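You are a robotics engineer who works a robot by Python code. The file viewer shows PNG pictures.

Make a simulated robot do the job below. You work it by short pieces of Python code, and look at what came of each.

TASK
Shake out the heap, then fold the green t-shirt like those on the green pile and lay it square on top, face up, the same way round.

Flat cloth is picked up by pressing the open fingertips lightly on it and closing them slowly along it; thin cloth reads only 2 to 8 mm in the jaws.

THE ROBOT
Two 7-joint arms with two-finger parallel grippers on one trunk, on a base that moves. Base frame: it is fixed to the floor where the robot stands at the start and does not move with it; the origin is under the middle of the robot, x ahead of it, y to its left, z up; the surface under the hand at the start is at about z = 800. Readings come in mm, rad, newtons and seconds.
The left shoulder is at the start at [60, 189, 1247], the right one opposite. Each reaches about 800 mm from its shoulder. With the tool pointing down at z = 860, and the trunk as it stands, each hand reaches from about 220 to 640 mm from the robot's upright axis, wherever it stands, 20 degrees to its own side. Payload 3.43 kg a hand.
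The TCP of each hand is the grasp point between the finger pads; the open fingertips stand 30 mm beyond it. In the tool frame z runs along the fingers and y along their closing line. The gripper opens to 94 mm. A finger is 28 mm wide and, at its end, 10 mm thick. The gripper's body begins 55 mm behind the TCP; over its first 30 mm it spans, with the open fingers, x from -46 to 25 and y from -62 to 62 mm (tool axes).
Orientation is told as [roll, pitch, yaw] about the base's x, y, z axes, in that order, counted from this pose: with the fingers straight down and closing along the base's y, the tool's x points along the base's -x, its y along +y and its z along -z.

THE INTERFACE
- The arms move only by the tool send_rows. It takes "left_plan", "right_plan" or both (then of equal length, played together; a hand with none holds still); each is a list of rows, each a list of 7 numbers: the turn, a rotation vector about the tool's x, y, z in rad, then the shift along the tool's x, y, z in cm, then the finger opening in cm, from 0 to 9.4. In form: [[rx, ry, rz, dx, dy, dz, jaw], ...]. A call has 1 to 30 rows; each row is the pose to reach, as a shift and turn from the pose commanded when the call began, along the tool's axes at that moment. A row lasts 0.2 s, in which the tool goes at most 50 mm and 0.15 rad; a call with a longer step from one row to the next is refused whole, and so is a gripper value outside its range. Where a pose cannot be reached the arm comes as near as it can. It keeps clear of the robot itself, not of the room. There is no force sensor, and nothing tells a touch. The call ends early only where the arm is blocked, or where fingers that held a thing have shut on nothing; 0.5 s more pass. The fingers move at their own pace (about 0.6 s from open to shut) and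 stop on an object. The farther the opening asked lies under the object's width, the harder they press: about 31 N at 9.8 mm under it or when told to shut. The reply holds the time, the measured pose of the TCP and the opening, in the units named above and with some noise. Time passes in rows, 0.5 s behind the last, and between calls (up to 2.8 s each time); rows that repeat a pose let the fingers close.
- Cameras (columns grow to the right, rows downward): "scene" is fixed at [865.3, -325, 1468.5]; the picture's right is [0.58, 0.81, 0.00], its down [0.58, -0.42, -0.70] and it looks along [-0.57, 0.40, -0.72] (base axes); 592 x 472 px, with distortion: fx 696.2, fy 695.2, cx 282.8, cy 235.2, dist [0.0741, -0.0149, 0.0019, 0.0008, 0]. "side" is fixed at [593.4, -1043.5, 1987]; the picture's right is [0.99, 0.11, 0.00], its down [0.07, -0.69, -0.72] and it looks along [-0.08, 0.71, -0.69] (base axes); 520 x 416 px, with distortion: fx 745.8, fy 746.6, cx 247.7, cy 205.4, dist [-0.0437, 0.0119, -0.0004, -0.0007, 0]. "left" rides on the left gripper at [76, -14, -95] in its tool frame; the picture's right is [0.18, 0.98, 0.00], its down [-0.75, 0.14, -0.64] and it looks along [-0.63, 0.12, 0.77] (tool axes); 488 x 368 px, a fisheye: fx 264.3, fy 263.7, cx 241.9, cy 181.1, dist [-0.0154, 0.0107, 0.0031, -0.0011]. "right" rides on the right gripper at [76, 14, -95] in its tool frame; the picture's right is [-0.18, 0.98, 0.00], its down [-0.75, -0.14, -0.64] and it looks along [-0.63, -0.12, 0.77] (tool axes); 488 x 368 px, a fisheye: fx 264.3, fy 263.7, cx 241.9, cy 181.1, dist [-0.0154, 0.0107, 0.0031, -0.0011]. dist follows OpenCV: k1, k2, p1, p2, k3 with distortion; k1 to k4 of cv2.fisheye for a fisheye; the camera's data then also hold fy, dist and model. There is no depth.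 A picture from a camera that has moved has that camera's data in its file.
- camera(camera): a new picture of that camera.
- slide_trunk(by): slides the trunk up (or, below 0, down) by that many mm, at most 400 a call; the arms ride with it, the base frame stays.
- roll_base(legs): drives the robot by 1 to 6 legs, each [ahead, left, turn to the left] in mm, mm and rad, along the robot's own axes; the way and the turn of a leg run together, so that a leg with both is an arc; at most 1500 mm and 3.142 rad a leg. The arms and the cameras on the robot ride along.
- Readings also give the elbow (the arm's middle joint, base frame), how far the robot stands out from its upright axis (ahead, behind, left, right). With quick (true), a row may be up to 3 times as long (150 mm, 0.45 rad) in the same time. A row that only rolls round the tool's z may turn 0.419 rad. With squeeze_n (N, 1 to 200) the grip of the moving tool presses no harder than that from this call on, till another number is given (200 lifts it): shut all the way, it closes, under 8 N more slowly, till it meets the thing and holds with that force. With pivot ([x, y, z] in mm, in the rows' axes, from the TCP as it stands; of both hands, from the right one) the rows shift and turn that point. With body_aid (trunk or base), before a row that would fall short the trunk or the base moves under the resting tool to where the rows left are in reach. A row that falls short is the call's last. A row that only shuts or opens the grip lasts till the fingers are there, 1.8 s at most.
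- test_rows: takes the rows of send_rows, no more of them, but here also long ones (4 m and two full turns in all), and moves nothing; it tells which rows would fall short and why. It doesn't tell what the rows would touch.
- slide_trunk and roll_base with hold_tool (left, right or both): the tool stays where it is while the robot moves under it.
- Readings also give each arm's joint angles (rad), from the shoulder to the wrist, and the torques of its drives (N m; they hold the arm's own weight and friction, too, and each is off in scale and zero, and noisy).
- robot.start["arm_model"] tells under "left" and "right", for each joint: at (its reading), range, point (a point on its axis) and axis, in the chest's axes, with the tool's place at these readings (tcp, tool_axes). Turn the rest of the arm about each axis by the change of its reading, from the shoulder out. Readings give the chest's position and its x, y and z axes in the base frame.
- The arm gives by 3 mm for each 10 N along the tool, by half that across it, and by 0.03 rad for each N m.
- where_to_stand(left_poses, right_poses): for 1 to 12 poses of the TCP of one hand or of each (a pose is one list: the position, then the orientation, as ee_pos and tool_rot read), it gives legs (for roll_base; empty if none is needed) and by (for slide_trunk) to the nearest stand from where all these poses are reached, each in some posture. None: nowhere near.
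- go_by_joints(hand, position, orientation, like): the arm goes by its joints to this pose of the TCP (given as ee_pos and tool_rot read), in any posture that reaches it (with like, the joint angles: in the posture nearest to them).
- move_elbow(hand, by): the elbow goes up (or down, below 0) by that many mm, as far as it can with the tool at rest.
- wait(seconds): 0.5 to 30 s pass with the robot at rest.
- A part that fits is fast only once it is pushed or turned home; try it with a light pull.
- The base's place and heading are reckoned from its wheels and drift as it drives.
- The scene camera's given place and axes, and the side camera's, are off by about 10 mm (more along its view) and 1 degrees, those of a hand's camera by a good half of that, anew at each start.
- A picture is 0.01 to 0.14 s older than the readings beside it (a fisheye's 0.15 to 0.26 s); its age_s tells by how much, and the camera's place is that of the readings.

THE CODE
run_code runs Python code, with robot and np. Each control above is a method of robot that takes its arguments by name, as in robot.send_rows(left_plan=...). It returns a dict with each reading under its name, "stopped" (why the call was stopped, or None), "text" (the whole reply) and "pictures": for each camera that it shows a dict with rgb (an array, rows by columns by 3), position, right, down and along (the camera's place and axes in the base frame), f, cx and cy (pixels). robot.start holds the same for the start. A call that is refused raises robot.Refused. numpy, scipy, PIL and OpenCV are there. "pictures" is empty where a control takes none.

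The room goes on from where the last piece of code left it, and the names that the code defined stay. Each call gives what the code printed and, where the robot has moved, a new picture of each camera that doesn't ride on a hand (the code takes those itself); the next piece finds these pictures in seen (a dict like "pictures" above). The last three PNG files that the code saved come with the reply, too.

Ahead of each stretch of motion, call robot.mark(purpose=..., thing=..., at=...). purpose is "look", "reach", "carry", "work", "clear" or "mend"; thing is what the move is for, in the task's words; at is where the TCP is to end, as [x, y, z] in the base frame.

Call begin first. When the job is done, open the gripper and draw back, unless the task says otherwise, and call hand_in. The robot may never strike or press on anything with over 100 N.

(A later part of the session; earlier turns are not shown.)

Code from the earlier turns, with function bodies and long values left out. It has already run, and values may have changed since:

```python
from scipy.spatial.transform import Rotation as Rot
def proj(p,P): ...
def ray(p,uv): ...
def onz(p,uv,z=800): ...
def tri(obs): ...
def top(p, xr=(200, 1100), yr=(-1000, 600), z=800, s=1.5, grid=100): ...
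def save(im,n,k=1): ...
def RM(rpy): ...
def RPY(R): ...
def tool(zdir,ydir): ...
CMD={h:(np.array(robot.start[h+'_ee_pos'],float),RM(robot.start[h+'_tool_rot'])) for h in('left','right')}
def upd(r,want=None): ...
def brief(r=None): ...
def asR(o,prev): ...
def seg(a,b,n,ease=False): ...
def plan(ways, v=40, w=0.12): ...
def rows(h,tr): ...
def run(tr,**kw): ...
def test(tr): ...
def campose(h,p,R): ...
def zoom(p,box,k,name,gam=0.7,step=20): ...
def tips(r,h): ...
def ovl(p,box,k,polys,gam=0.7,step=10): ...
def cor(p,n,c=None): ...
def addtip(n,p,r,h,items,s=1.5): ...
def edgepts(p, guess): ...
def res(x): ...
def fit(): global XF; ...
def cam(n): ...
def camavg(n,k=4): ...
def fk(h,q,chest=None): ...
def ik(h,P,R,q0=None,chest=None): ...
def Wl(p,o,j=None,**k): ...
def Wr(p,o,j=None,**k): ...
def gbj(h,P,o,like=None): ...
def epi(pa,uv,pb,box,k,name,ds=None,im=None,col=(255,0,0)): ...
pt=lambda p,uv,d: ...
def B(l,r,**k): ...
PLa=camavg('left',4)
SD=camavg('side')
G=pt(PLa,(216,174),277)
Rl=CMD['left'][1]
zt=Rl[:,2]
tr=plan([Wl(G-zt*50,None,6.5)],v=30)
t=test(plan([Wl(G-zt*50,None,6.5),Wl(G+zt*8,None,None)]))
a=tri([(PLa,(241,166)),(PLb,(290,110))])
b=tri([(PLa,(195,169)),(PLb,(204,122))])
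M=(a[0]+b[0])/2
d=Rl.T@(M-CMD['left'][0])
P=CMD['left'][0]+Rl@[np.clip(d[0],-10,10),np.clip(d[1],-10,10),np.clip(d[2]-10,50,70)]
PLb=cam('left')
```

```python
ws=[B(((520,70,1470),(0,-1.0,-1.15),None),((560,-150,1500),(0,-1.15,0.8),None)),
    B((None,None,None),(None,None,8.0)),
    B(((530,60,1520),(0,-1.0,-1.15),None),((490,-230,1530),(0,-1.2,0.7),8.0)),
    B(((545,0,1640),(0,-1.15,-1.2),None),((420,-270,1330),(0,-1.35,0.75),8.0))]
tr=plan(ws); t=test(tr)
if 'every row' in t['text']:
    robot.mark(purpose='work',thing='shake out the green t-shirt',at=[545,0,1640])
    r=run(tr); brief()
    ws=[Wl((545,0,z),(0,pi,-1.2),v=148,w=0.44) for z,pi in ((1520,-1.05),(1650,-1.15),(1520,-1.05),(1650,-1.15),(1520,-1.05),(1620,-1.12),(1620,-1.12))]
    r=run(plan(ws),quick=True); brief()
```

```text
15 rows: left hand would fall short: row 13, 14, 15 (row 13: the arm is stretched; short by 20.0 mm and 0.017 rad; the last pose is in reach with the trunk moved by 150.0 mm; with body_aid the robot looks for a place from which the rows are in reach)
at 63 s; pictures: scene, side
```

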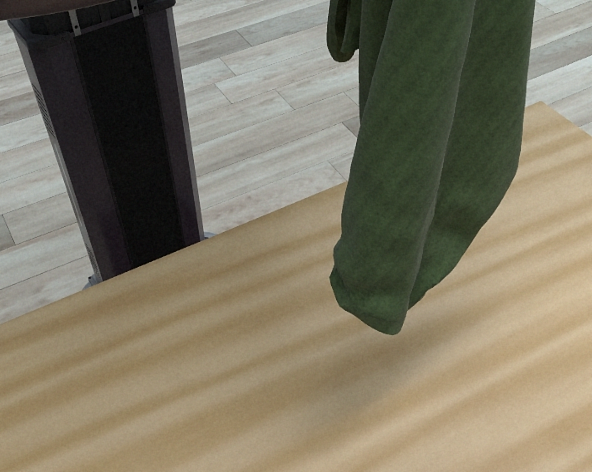

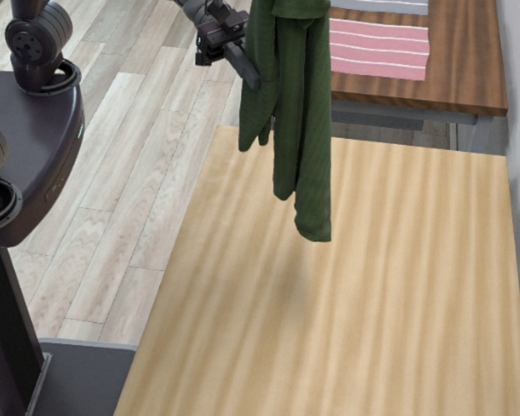

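```python
def trunk(by,**k):
    r=robot.slide_trunk(by=by,**k)
    want={h:(CMD[h][0]+([0,0,0] if k.get('hold_tool') in(h,'both') else [0,0,by]),CMD[h][1]) for h in CMD}; upd(r,want); return r
ws=[B(((520,70,1410),(0,-1.0,-1.15),None),((560,-150,1440),(0,-1.15,0.8),None)),
    B((None,None,None),(None,None,8.0)),
    B(((525,60,1440),(0,-1.0,-1.15),None),((490,-230,1460),(0,-1.2,0.7),8.0)),
    B(((530,20,1500),(0,-1.05,-1.2),None),((420,-280,1220),(0,-1.35,0.75),8.0))]
tr=plan(ws); t=test(tr)
if 'every row' in t['text']:
    robot.mark(purpose='work',thing='shake out the green t-shirt',at=[530,20,1630])
    r=run(tr); r=trunk(150); brief()
    ws=[Wl((530,20,z),(0,pi,-1.2),v=148,w=0.44) for z,pi in ((1520,-1.0),(1650,-1.05),(1520,-1.0),(1650,-1.05),(1520,-1.0),(1630,-1.05),(1630,-1.05))]
    r=run(plan(ws),quick=True); brief()
```

```text
15 rows: every row is in reach
t 70.0 stopped None
  left [531.5, 19.2, 1649.5] [0.0, -1.045, -1.199] w 8.6 q [-0.007, 0.44, -0.194, 1.206, -2.157, -1.309, 1.871]
  right [421.0, -281.1, 1369.1] [-0.012, -1.347, 0.763] w 79.8 q [0.819, 0.175, 0.59, 1.929, -1.667, -1.368, 0.454]
  base [-0.1, 0.7, 0.003] chest [2.3, -1.2, 1397.0]
t 72.1 stopped None
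  left [530.1, 19.9, 1630.1] [-0.005, -1.049, -1.197] w 8.6 q [-0.005, 0.396, -0.14, 1.278, -2.133, -1.267, 1.798]
  right [421.0, -280.5, 1369.6] [-0.014, -1.347, 0.765] w 79.8 q [0.817, 0.175, 0.59, 1.929, -1.665, -1.368, 0.456]
  base [-0.1, 0.7, 0.003] chest [1.6, -0.9, 1397.1]
at 72 s; pictures: scene, side
```

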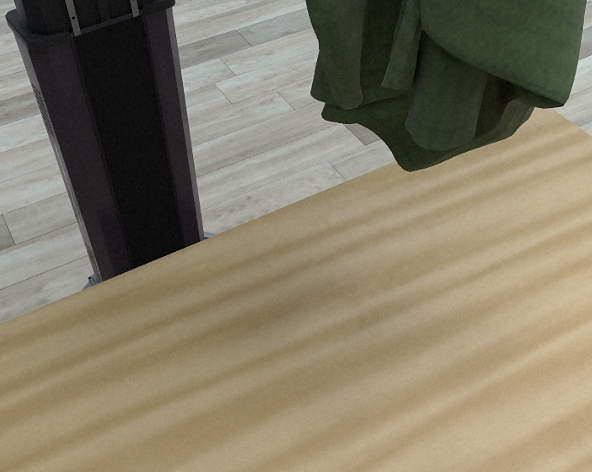

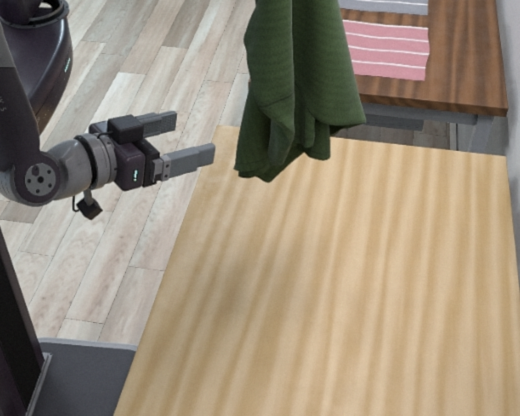

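```python
SC=camavg('scene',2); SD=camavg('side',2); PL=camavg('left',2); PRr=camavg('right',4)
a=zoom(SC,(290,0,592,300),3,None,0.5); b=zoom(SD,(220,0,380,225),4,None,0.5)
save(np.hstack([a,b]),'z1')
save(np.rot90(zoom(PRr,(100,0,420,250),4,None,0.55),2).copy(),'z2')
save(np.rot90(zoom(PL,(0,0,488,260),2,None,0.55),2).copy(),'z3')
```

```text
at 78 s; pictures: z1.png, z2.png, z3.png
```

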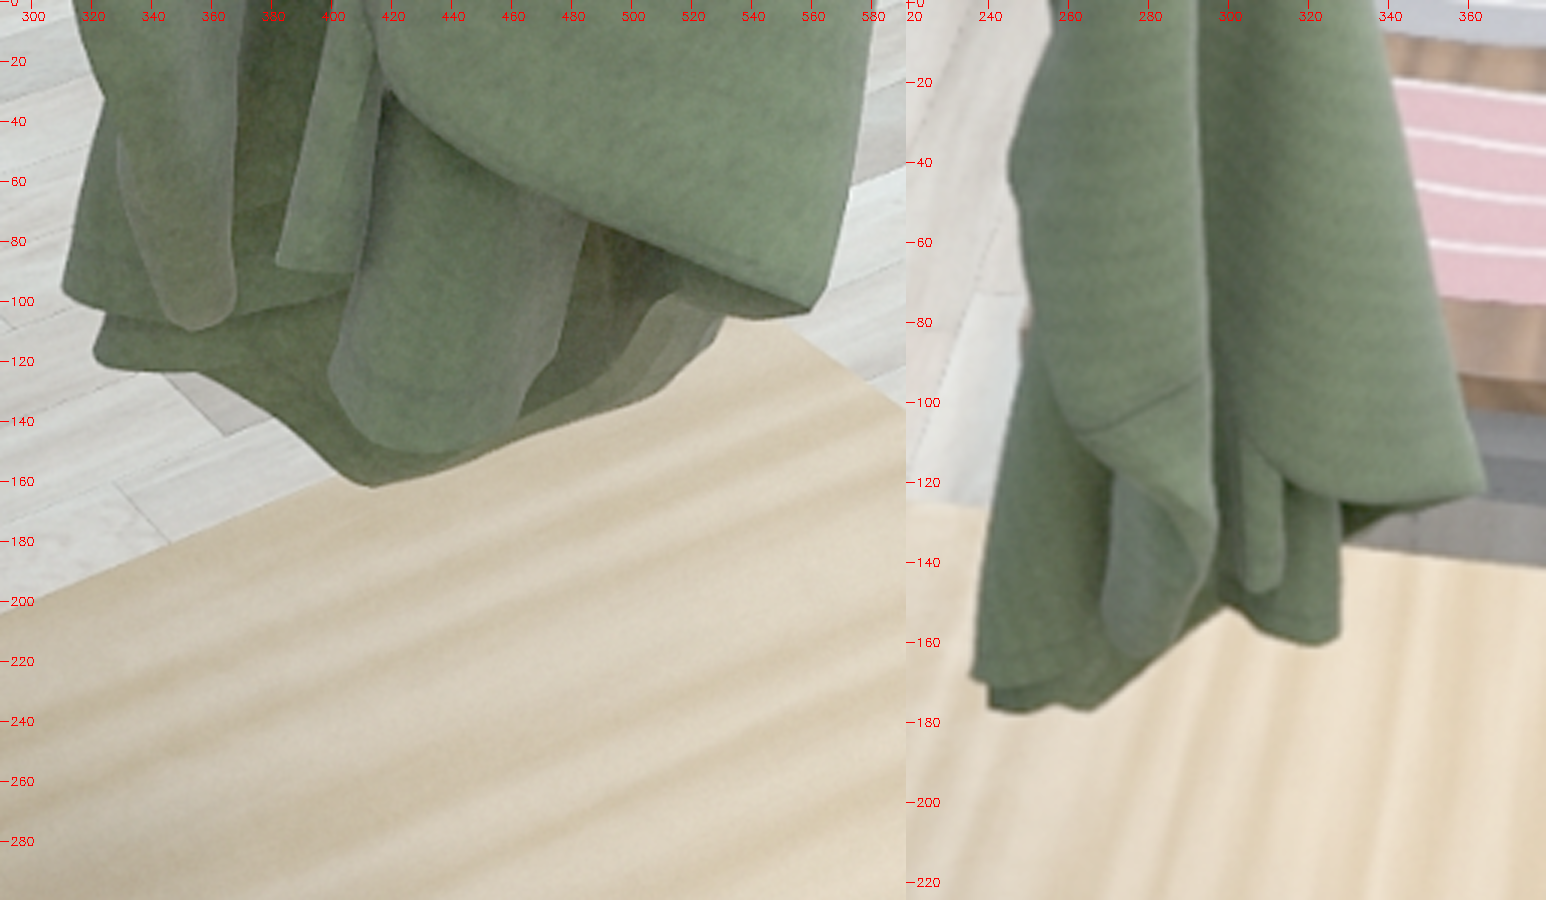

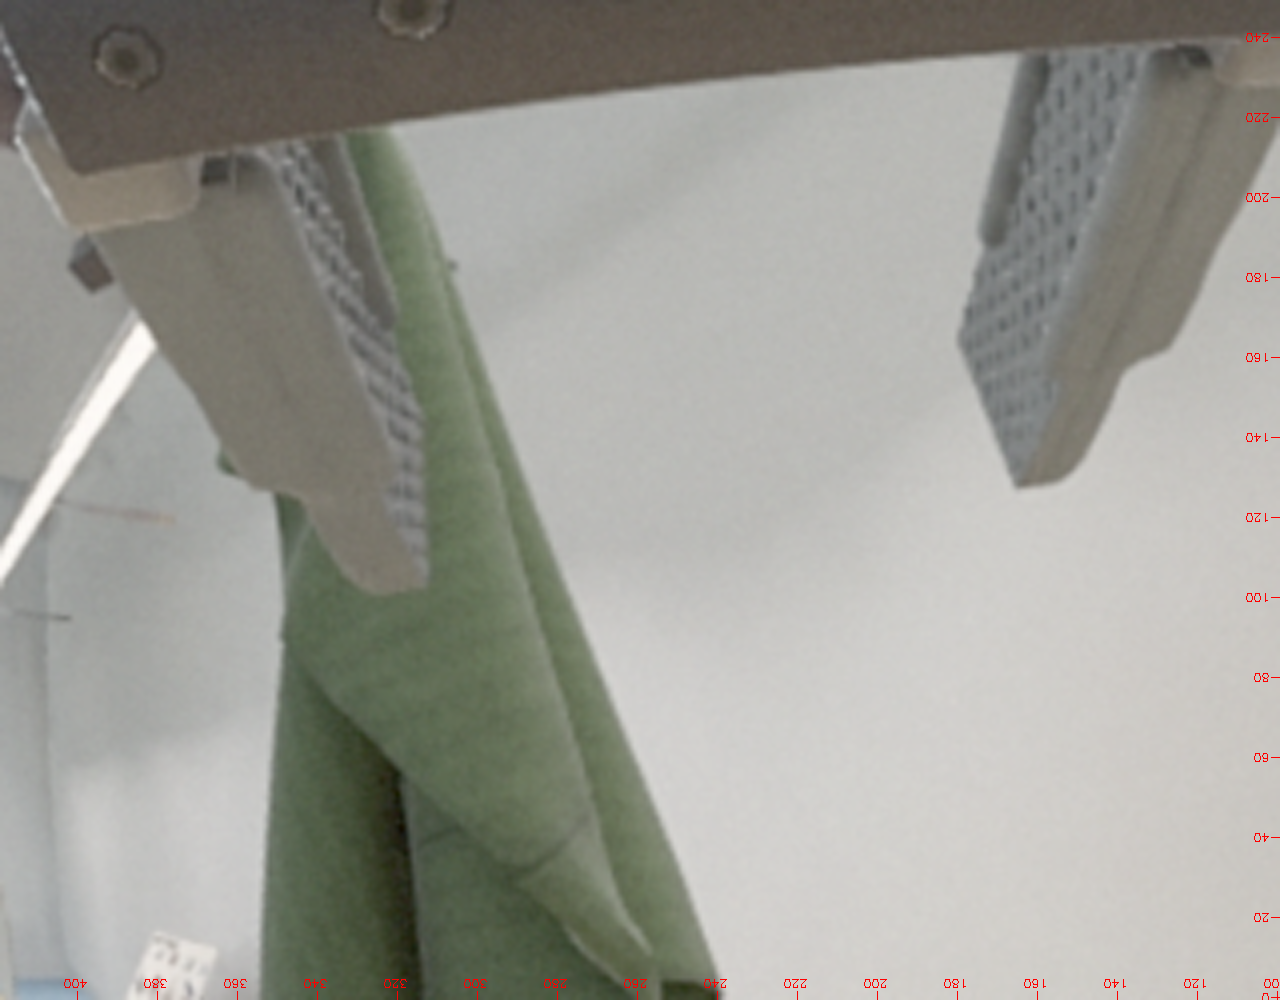

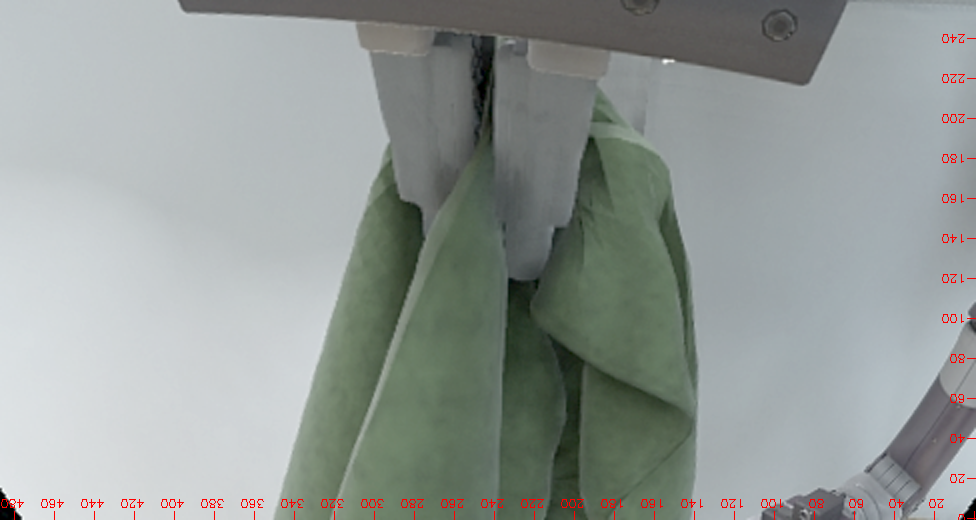

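```python
print('seam ends',tri([(PRr,(288,31)),(SD,(263,107))]),tri([(PRr,(273,45)),(SD,(293,95))]))
print('neck?',tri([(PRr,(349,90)),(SD,(245,42))]))
for a,b in (((412,162),(265,178)),((321,119),(241,177)),((310,97),(236,169)),((353,110),(280,163)),((559,103),(364,122)),((435,151),(322,161)),((381,88),(308,147))):
    X,e=tri([(SC,a),(SD,b)]); print(a,b,X,e,np.linalg.norm(X-CMD['left'][0]).round())
```

```text
seam ends (array([ 523.4, -107.6, 1304.7]), [3.1, 3.1]) (array([ 567.4,  -88.9, 1317.9]), [2.1, 2.1])
neck? (array([ 489.3,  -46.2, 1382. ]), [1.3, 1.3])
(412, 162) (265, 178) [ 512.2   62.1 1015.1] [0.8, 0.8] 617.0
(321, 119) (241, 177) [ 475.5  -21.9 1084.5] [1.8, 1.8] 550.0
(310, 97) (236, 169) [ 467.6  -28.2 1107.1] [2.8, 2.8] 529.0
(353, 110) (280, 163) [ 547.2  -49.7 1148.9] [0.3, 0.3] 486.0
(559, 103) (364, 122) [ 684.6  -20.2 1224.9] [0.4, 0.4] 435.0
(435, 151) (322, 161) [ 619.   -36.9 1150.8] [1.5, 1.5] 491.0
(381, 88) (308, 147) [ 594.   -69.3 1203.5] [0.5, 0.5] 440.0
at 78 s; pictures: none, as the robot has not moved
```

```python
for P,o in (((455,-135,1290),(0,-1.3,0.45)),((460,-130,1280),(0,-1.3,0.35)),((530,-100,1305),(0,-1.3,0.35))):
    print(ik('right',np.array(P),RM(o)))
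    print(proj(campose('right',P,RM(o)),np.array([[523,-108,1305],[489,-46,1382],[547,-50,1149]])).round())
    test(plan([Wr(P,o,7.0)]))
```

```text
(array([ 0.14,  0.15,  0.83,  2.12, -0.6 , -1.27,  0.02]), np.float64(0.0), np.float64(0.0))
[[243. 157.]
 [338. 230.]
 [262. -34.]]
5 rows: every row is in reach
(array([ 0.04,  0.19,  0.83,  2.13, -0.39, -1.31, -0.01]), np.float64(0.0), np.float64(0.0))
[[251. 171.]
 [346. 248.]
 [275. -29.]]
5 rows: every row is in reach
(array([-0.08,  0.26,  0.69,  1.97, -0.3 , -1.08,  0.07]), np.float64(0.0), np.float64(0.0))
[[ 229.  187.]
 [ 374.  296.]
 [ 268. -104.]]
6 rows: every row is in reach
at 81 s; pictures: scene, side
```

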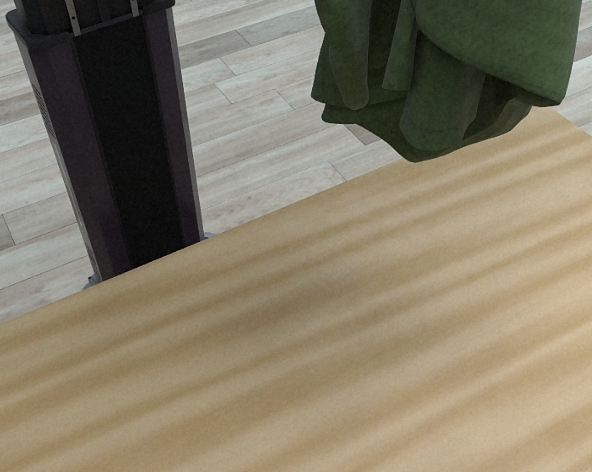

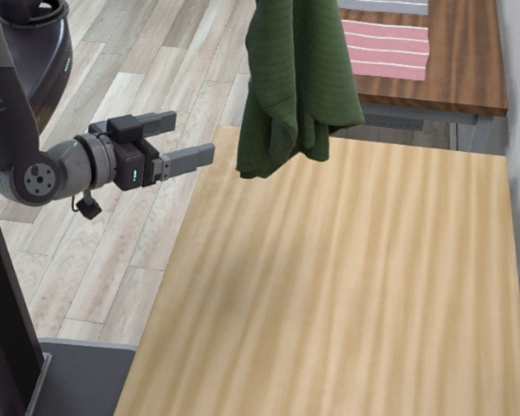

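```python
robot.mark(purpose='reach',thing='other shoulder of the green t-shirt',at=[528,-100,1310])
r=run(plan([Wr((452,-130,1300),(0,-1.3,0.4),6.0)],v=35)); brief()
PRa=camavg('right',4); SD=camavg('side',2)
save(np.rot90(zoom(PRa,(100,0,420,250),4,None,0.55),2).copy(),'z2')
zoom(SD,(200,0,330,180),6,'z1',0.55,10)
```

```text
t 83.1 stopped None
  left [530.0, 20.2, 1629.6] [-0.007, -1.049, -1.195] w 8.6 q [-0.007, 0.394, -0.138, 1.283, -2.131, -1.265, 1.796]
  right [453.1, -130.1, 1299.9] [0.014, -1.3, 0.388] w 59.8 q [0.087, 0.051, 0.881, 2.136, -0.499, -1.237, 0.038]
  base [-0.1, 0.7, 0.003] chest [1.8, -0.3, 1397.2]
at 85 s; pictures: scene, side, z2.png, z1.png
```

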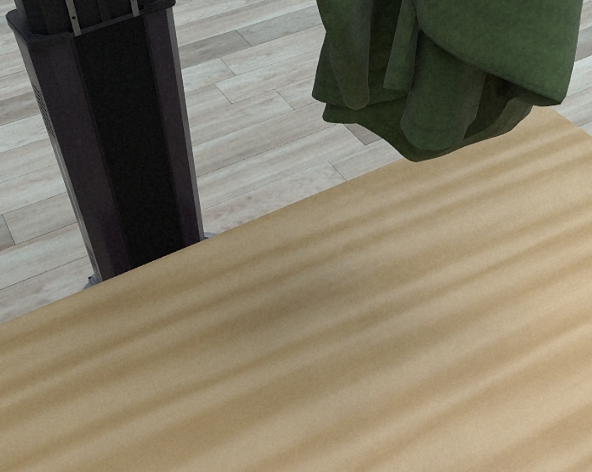

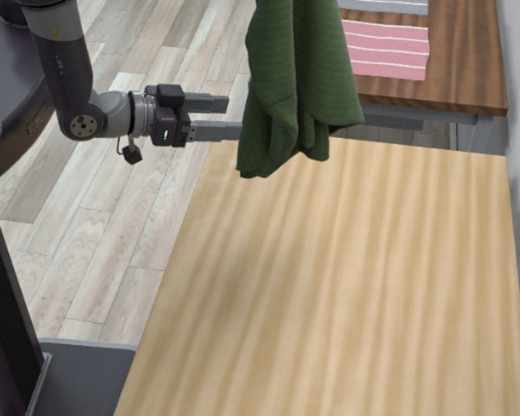

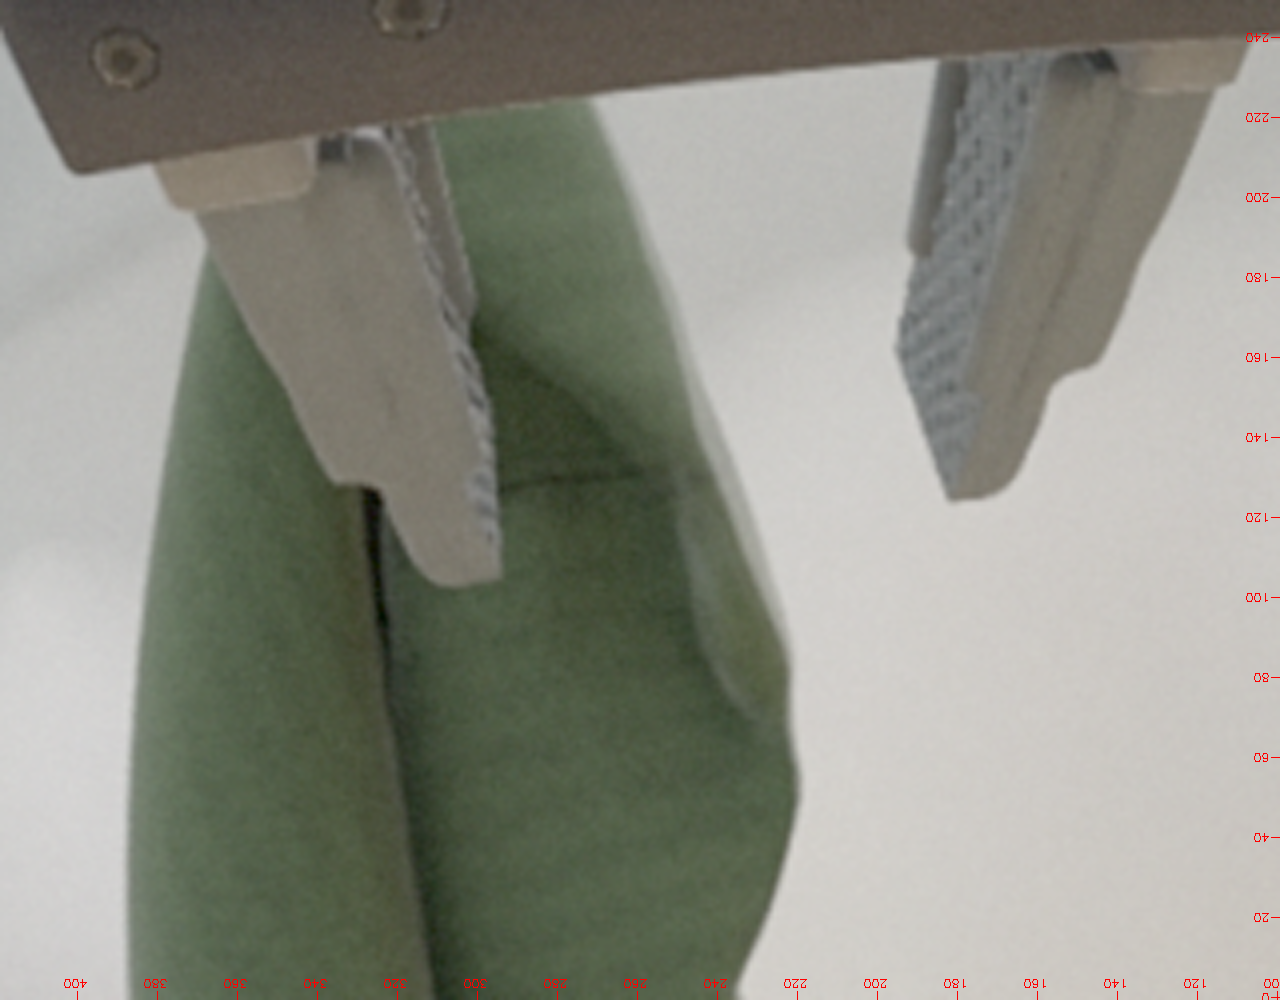

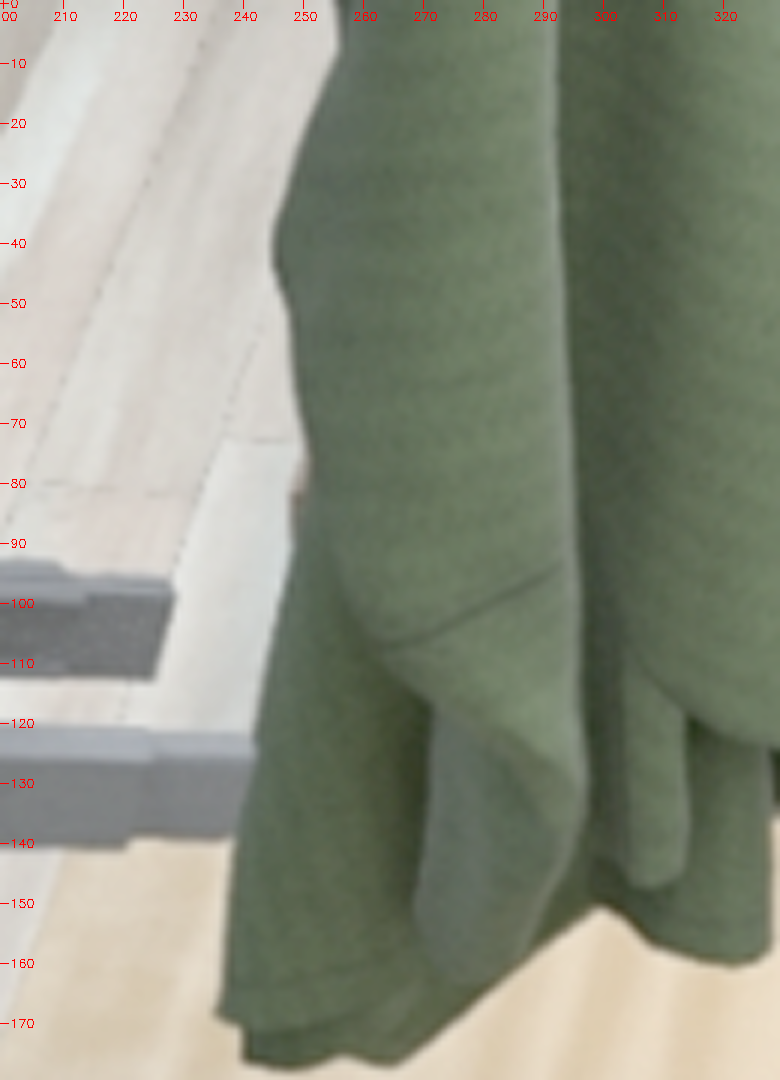

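```python
a=tri([(PRa,(249,131)),(SD,(260.5,105.5))]); print(a,tri([(PRa,(249,131)),(PRr,(288,31))]),tri([(PRa,(295,127)),(PRr,(314,38))]))
Rr=CMD['right'][1]; d=Rr.T@(a[0]-CMD['right'][0]); print(d)
G=a[0]+[0,0,5]+Rr@[0,2,3]
r=run(plan([Wr(G-Rr[:,2]*35,None,6.0,v=25),Wr(G,None,6.0,v=18),Wr(None,None,0.0)])); brief()
PRb=cam('right')
save(np.rot90(zoom(PRb,(100,0,420,250),3,None,0.55),2).copy(),'z2')
```

```text
(array([ 518.1,  -99.9, 1302.5]), [2.1, 2.1]) (array([ 533.9,  -96.7, 1303.4]), [1.8, 1.8]) (array([ 528.2,  -57.4, 1311.6]), [1.6, 1.6])
[-21.83027979   1.98338349  69.28906894]
t 87.3 stopped None
  left [530.6, 20.4, 1629.2] [-0.007, -1.049, -1.195] w 8.6 q [-0.007, 0.394, -0.138, 1.283, -2.131, -1.265, 1.796]
  right [520.6, -97.2, 1306.7] [-0.003, -1.3, 0.403] w 6.5 q [-0.052, 0.175, 0.785, 1.936, -0.384, -1.073, 0.093]
  base [-0.1, 0.7, 0.003] chest [2.2, 0.0, 1397.1]
at 88 s; pictures: scene, side, z2.png
```

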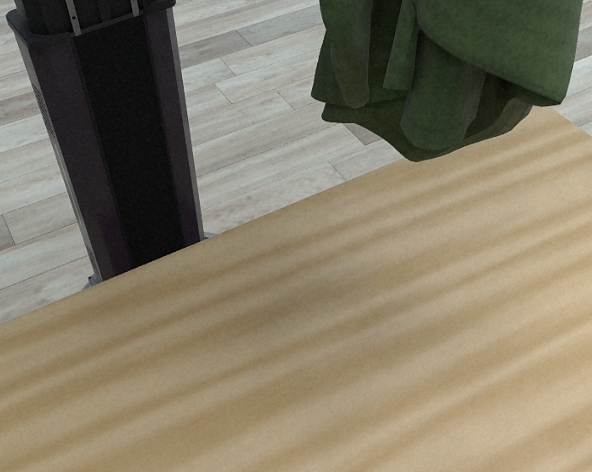

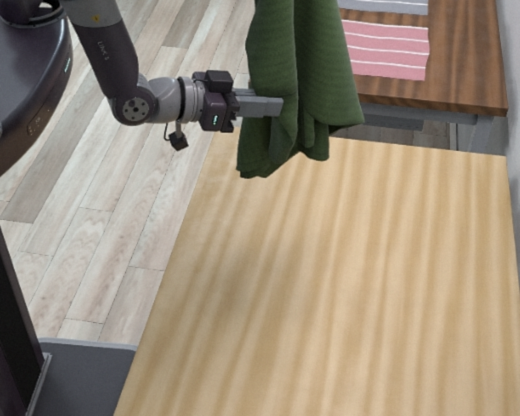

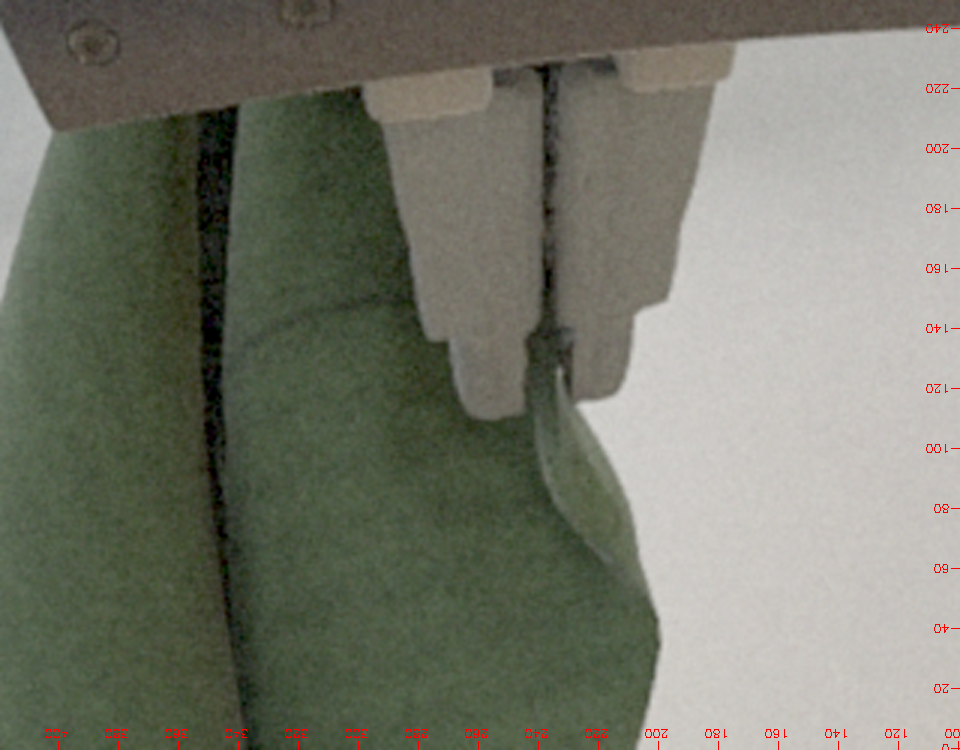

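```python
ws=[B(((545,110,1540),(0,-0.85,-1.3),None),((540,-140,1345),(0,-1.0,0.95),None)),
    B(((560,165,1400),(0,-0.55,-1.45),None),((560,-165,1400),(0,-0.55,1.45),None))]
tr=plan(ws,v=35); t=test(tr)
print([int(np.linalg.norm(a[0]-b[0])) for a,b in zip(tr['left'],tr['right'])])
if 'every row' in t['text']:
    robot.mark(purpose='work',thing='spread the green t-shirt by its shoulders',at=[560,-165,1400])
    r=run(tr); brief()
    PL=cam('left'); PRr=cam('right')
    save(np.vstack([np.rot90(zoom(PL,(0,0,488,260),2,None,0.55),2),np.rot90(zoom(PRr,(0,0,488,260),2,None,0.55),2)]).copy(),'z2')
```

```text
12 rows: every row is in reach
[332, 323, 317, 314, 314, 317, 309, 305, 305, 310, 318, 330]
t 91.9 stopped None
  left [560.5, 165.5, 1399.5] [-0.002, -0.555, -1.447] w 8.6 q [0.171, 0.661, 0.002, 1.222, -2.569, -1.328, 1.361]
  right [560.6, -164.5, 1399.7] [0.005, -0.548, 1.443] w 6.5 q [0.168, 0.661, 0.003, 1.218, -2.576, -1.328, 1.37]
  base [-0.1, 0.7, 0.003] chest [3.7, -0.0, 1397.0]
at 93 s; pictures: scene, side, z2.png
```

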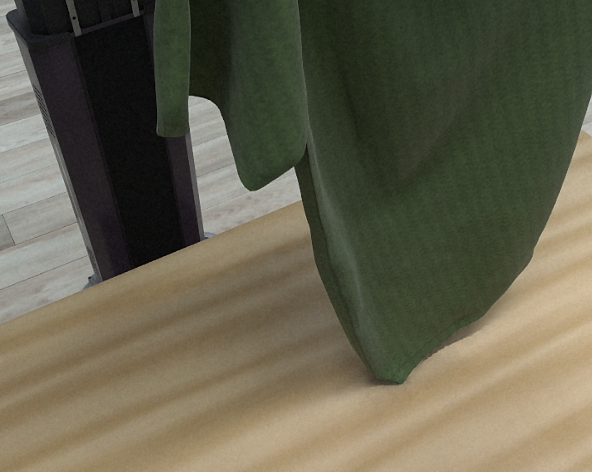

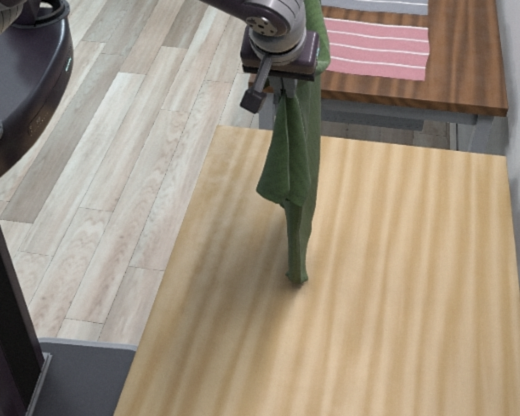

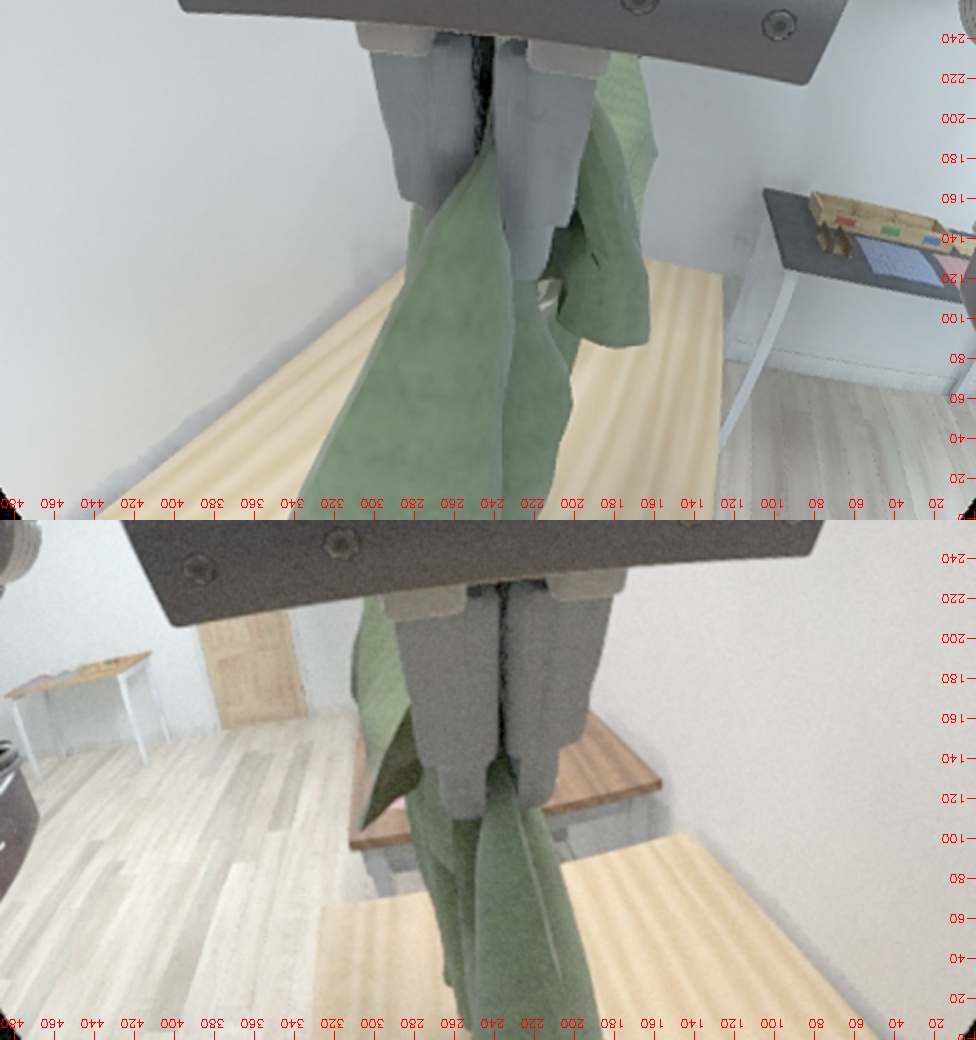

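```python
ws=[B(((545,150,1440),(0,-0.7,-1.35),None),((540,-140,1530),(0,-0.7,1.4),None)),
    B(((530,130,1340),(0,-0.95,-1.2),None),((535,-70,1575),(0,-0.75,1.4),None)),
    B((None,None,7.0),(None,None,None)),
    B(((490,205,1350),(0,-1.05,-1.1),7.0),(None,None,None)),
    B(((460,190,1230),(0,-1.25,-1.1),7.0),(None,None,None))]
tr=plan(ws,v=35); t=test(tr)
print([int(np.linalg.norm(a[0]-b[0])) for a,b in zip(tr['left'],tr['right'])])
if 'every row' in t['text']:
    robot.mark(purpose='mend',thing='left shoulder of the green t-shirt',at=[460,190,1230])
    r=run(tr); brief()
```

```text
15 rows: every row is in reach
[320, 313, 307, 303, 294, 296, 308, 308, 323, 340, 358, 375, 395, 416, 438]
t 98.8 stopped None
  left [460.6, 191.1, 1229.3] [0.0, -1.25, -1.103] w 70.0 q [0.515, 0.696, 0.464, 1.754, -1.688, -1.269, 0.234]
  right [536.2, -69.6, 1574.5] [0.0, -0.747, 1.403] w 6.5 q [0.042, 0.576, -0.143, 1.021, -2.402, -1.569, 1.74]
  base [-0.1, 0.7, 0.003] chest [3.0, 0.8, 1397.9]
at 99 s; pictures: scene, side
```

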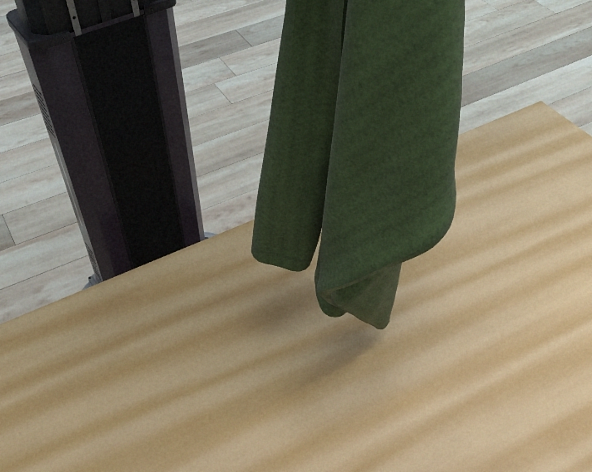

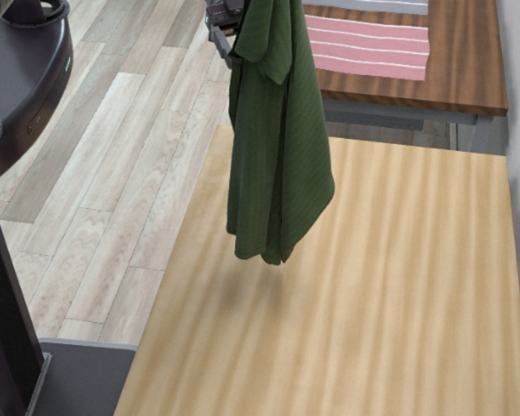

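```python
PLa=camavg('left',3); SD=camavg('side',2); SC=camavg('scene',2)
save(np.rot90(zoom(PLa,(90,0,400,250),4,None,0.55),2).copy(),'l')
a=zoom(SC,(230,0,490,360),3,None,0.5); b=zoom(SD,(200,0,350,270),4,None,0.5)
save(np.hstack([a,b]),'z1')
```

```text
at 102 s; pictures: l.png, z1.png
```

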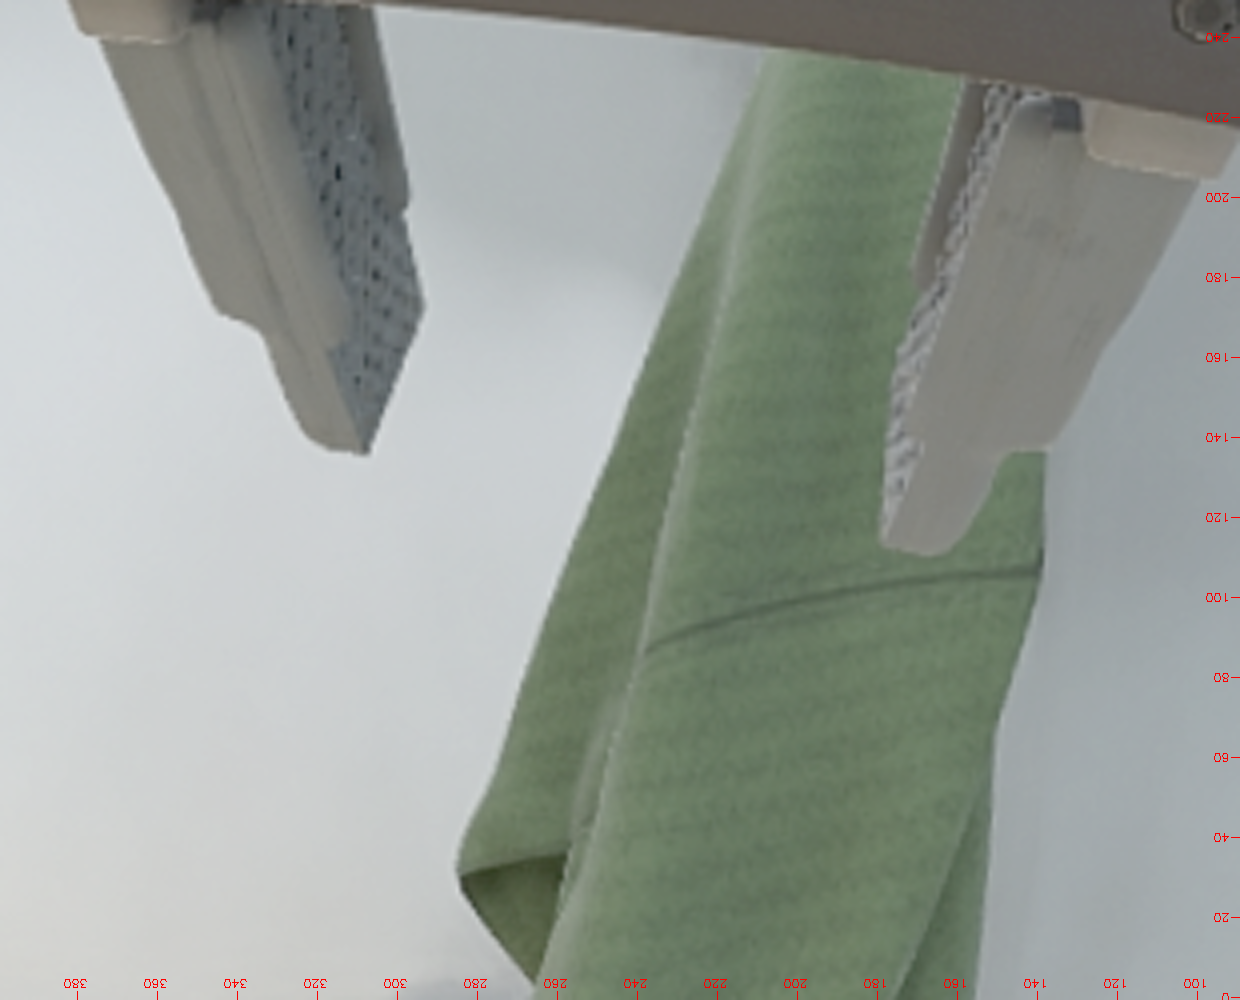

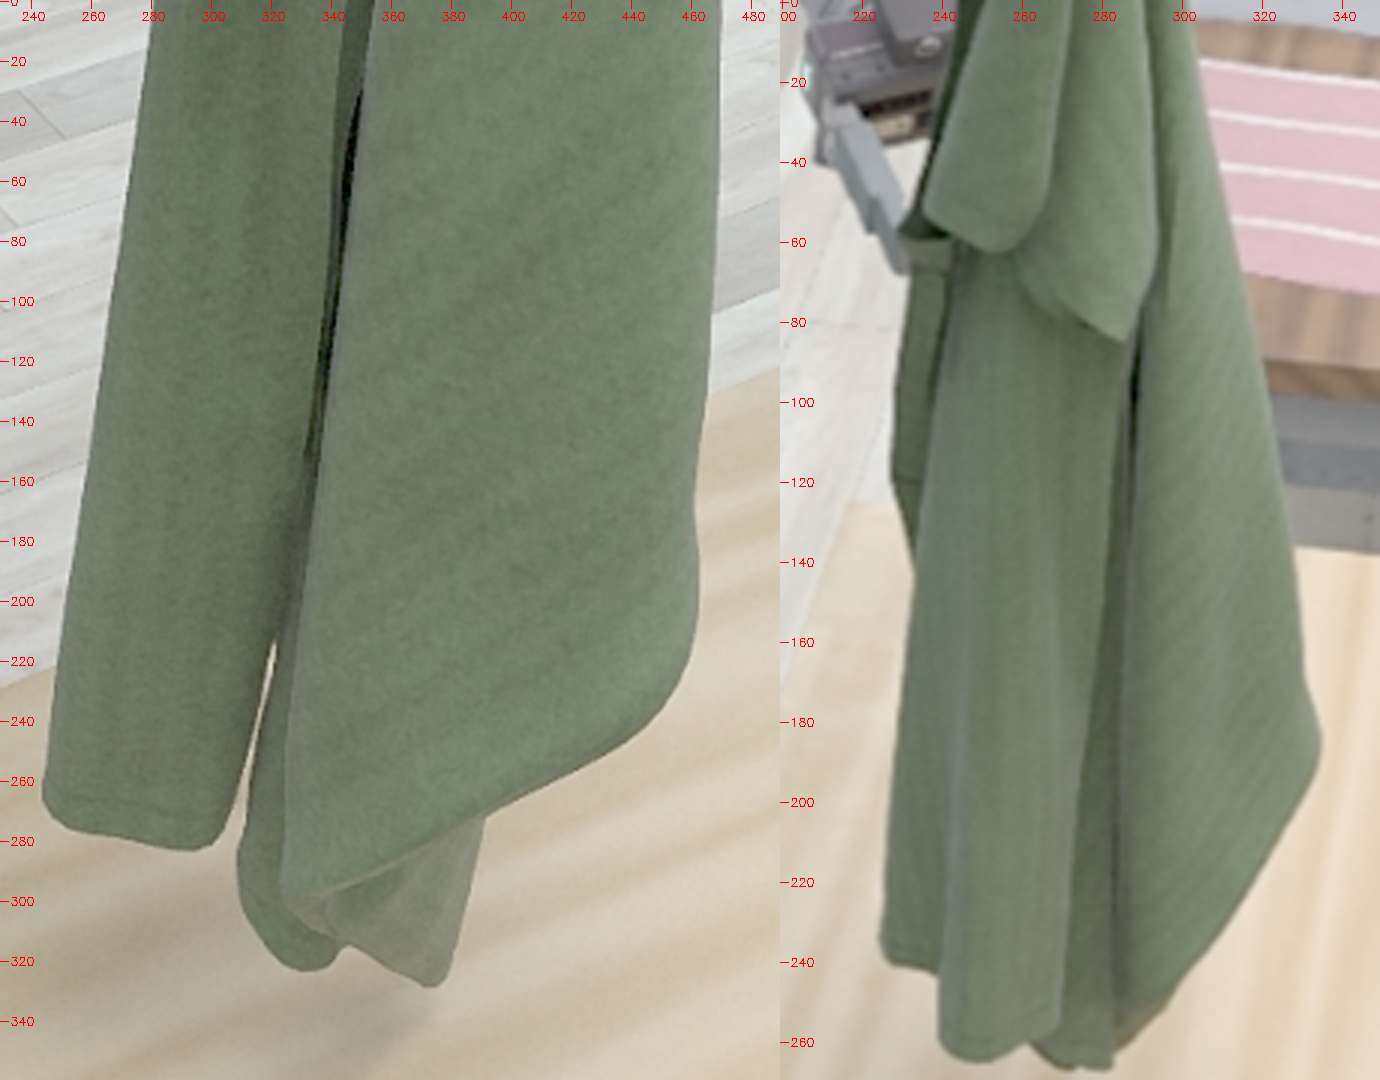

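```python
a=tri([(PLa,(139,106)),(SD,(227.5,119.5))]); print(a, np.linalg.norm(a[0]-CMD['right'][0]))
G=a[0]
for uv in((170,104),(200,98),(238,86)):
    print([pt(PLa,uv,d).round() for d in (260,280,300)])
for yaw in (0.3,0.0,-0.3):
    R_=RM((0,-1.3,yaw))
    for back in (65,0):
        print(yaw,back,ik('left',G-R_[:,2]*back,R_))
```

```text
(array([ 453.4,  -45.4, 1232.6]), [3.9, 3.9]) 352.84767251605905
[array([ 466.,   38., 1217.]), array([ 471.,   19., 1220.]), array([ 477.,    0., 1222.])]
[array([ 493.,   46., 1208.]), array([ 500.,   28., 1210.]), array([ 508.,   10., 1211.])]
[array([ 524.,   61., 1190.]), array([ 534.,   43., 1191.]), array([ 544.,   26., 1191.])]
0.3 65 (array([-1.14,  0.72,  0.34,  1.9 ,  1.49, -1.28, -0.19]), np.float64(0.0), np.float64(0.0))
0.3 0 (array([-0.96,  0.79,  0.33,  1.82,  1.32, -1.25, -0.19]), np.float64(0.0), np.float64(0.0))
0.0 65 (array([-1.06,  0.6 ,  0.46,  2.12,  1.05, -1.32,  0.03]), np.float64(0.0), np.float64(0.0))
0.0 0 (array([-0.88,  0.69,  0.44,  1.97,  0.89, -1.28, -0.03]), np.float64(0.0), np.float64(0.0))
-0.3 65 (array([-0.83,  0.5 ,  0.62,  2.23,  0.52, -1.47,  0.1 ]), np.float64(0.0), np.float64(0.0))
-0.3 0 (array([-0.72,  0.61,  0.55,  2.04,  0.41, -1.36,  0.02]), np.float64(0.0), np.float64(0.0))
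at 102 s; pictures: none, as the robot has not moved
```

```python
Pn=np.array([575,-30,1575.]); dyaw=-0.75
Gn=Pn+Rot.from_rotvec([0,0,dyaw]).apply(G-CMD['right'][0]); print(Gn)
Rn=RM((0,-1.3,-0.4)); Pl=Gn-Rn[:,2]*95
tr=plan([B((Pl,Rn,6.0),(Pn,(0,-0.9,1.4+dyaw),None),w=0.08)]); t=test(tr); print(Pl)
if 'every row' in t['text']:
    robot.mark(purpose='reach',thing='left shoulder of the green t-shirt',at=list(map(float,Gn)))
    r=run(tr); brief()
```

```text
[ 532.0625018    43.62126899 1232.6       ]
10 rows: every row is in reach
[ 447.75039509   79.26785596 1258.01238872]
t 104.7 stopped None
  left [447.2, 79.3, 1258.1] [0.005, -1.298, -0.41] w 61.0 q [-0.155, 0.36, 0.749, 2.189, -0.243, -1.45, -0.04]
  right [574.7, -30.7, 1574.6] [0.0, -0.9, 0.651] w 6.4 q [-0.157, 0.283, -0.04, 1.431, -2.545, -0.719, 2.347]
  base [-0.1, 0.7, 0.003] chest [2.4, -0.1, 1397.7]
at 105 s; pictures: scene, side
```

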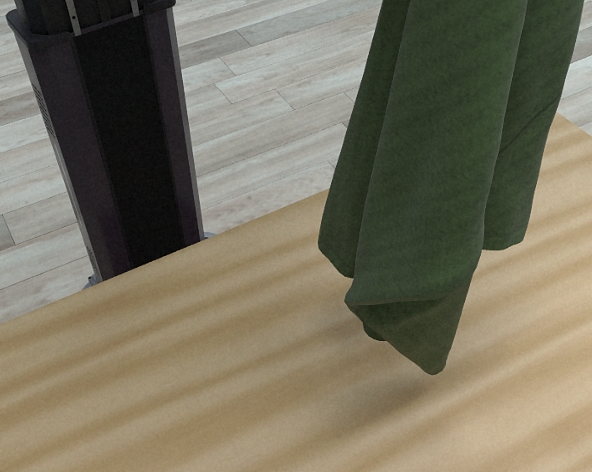

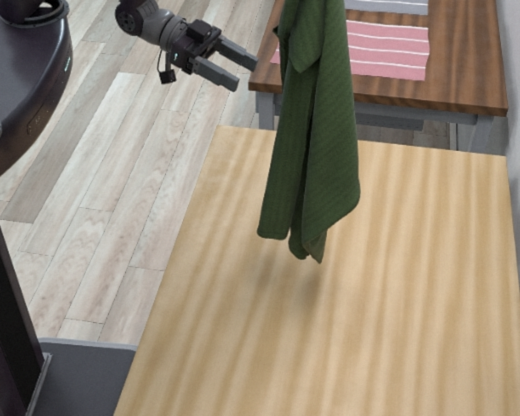

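```python
PLa=camavg('left',3); SD=camavg('side',2); SC=camavg('scene',2)
save(np.rot90(zoom(PLa,(90,0,400,250),4,None,0.55),2).copy(),'l')
b=zoom(SD,(200,0,370,270),4,'z1',0.5)
```

```text
at 109 s; pictures: l.png, z1.png
```

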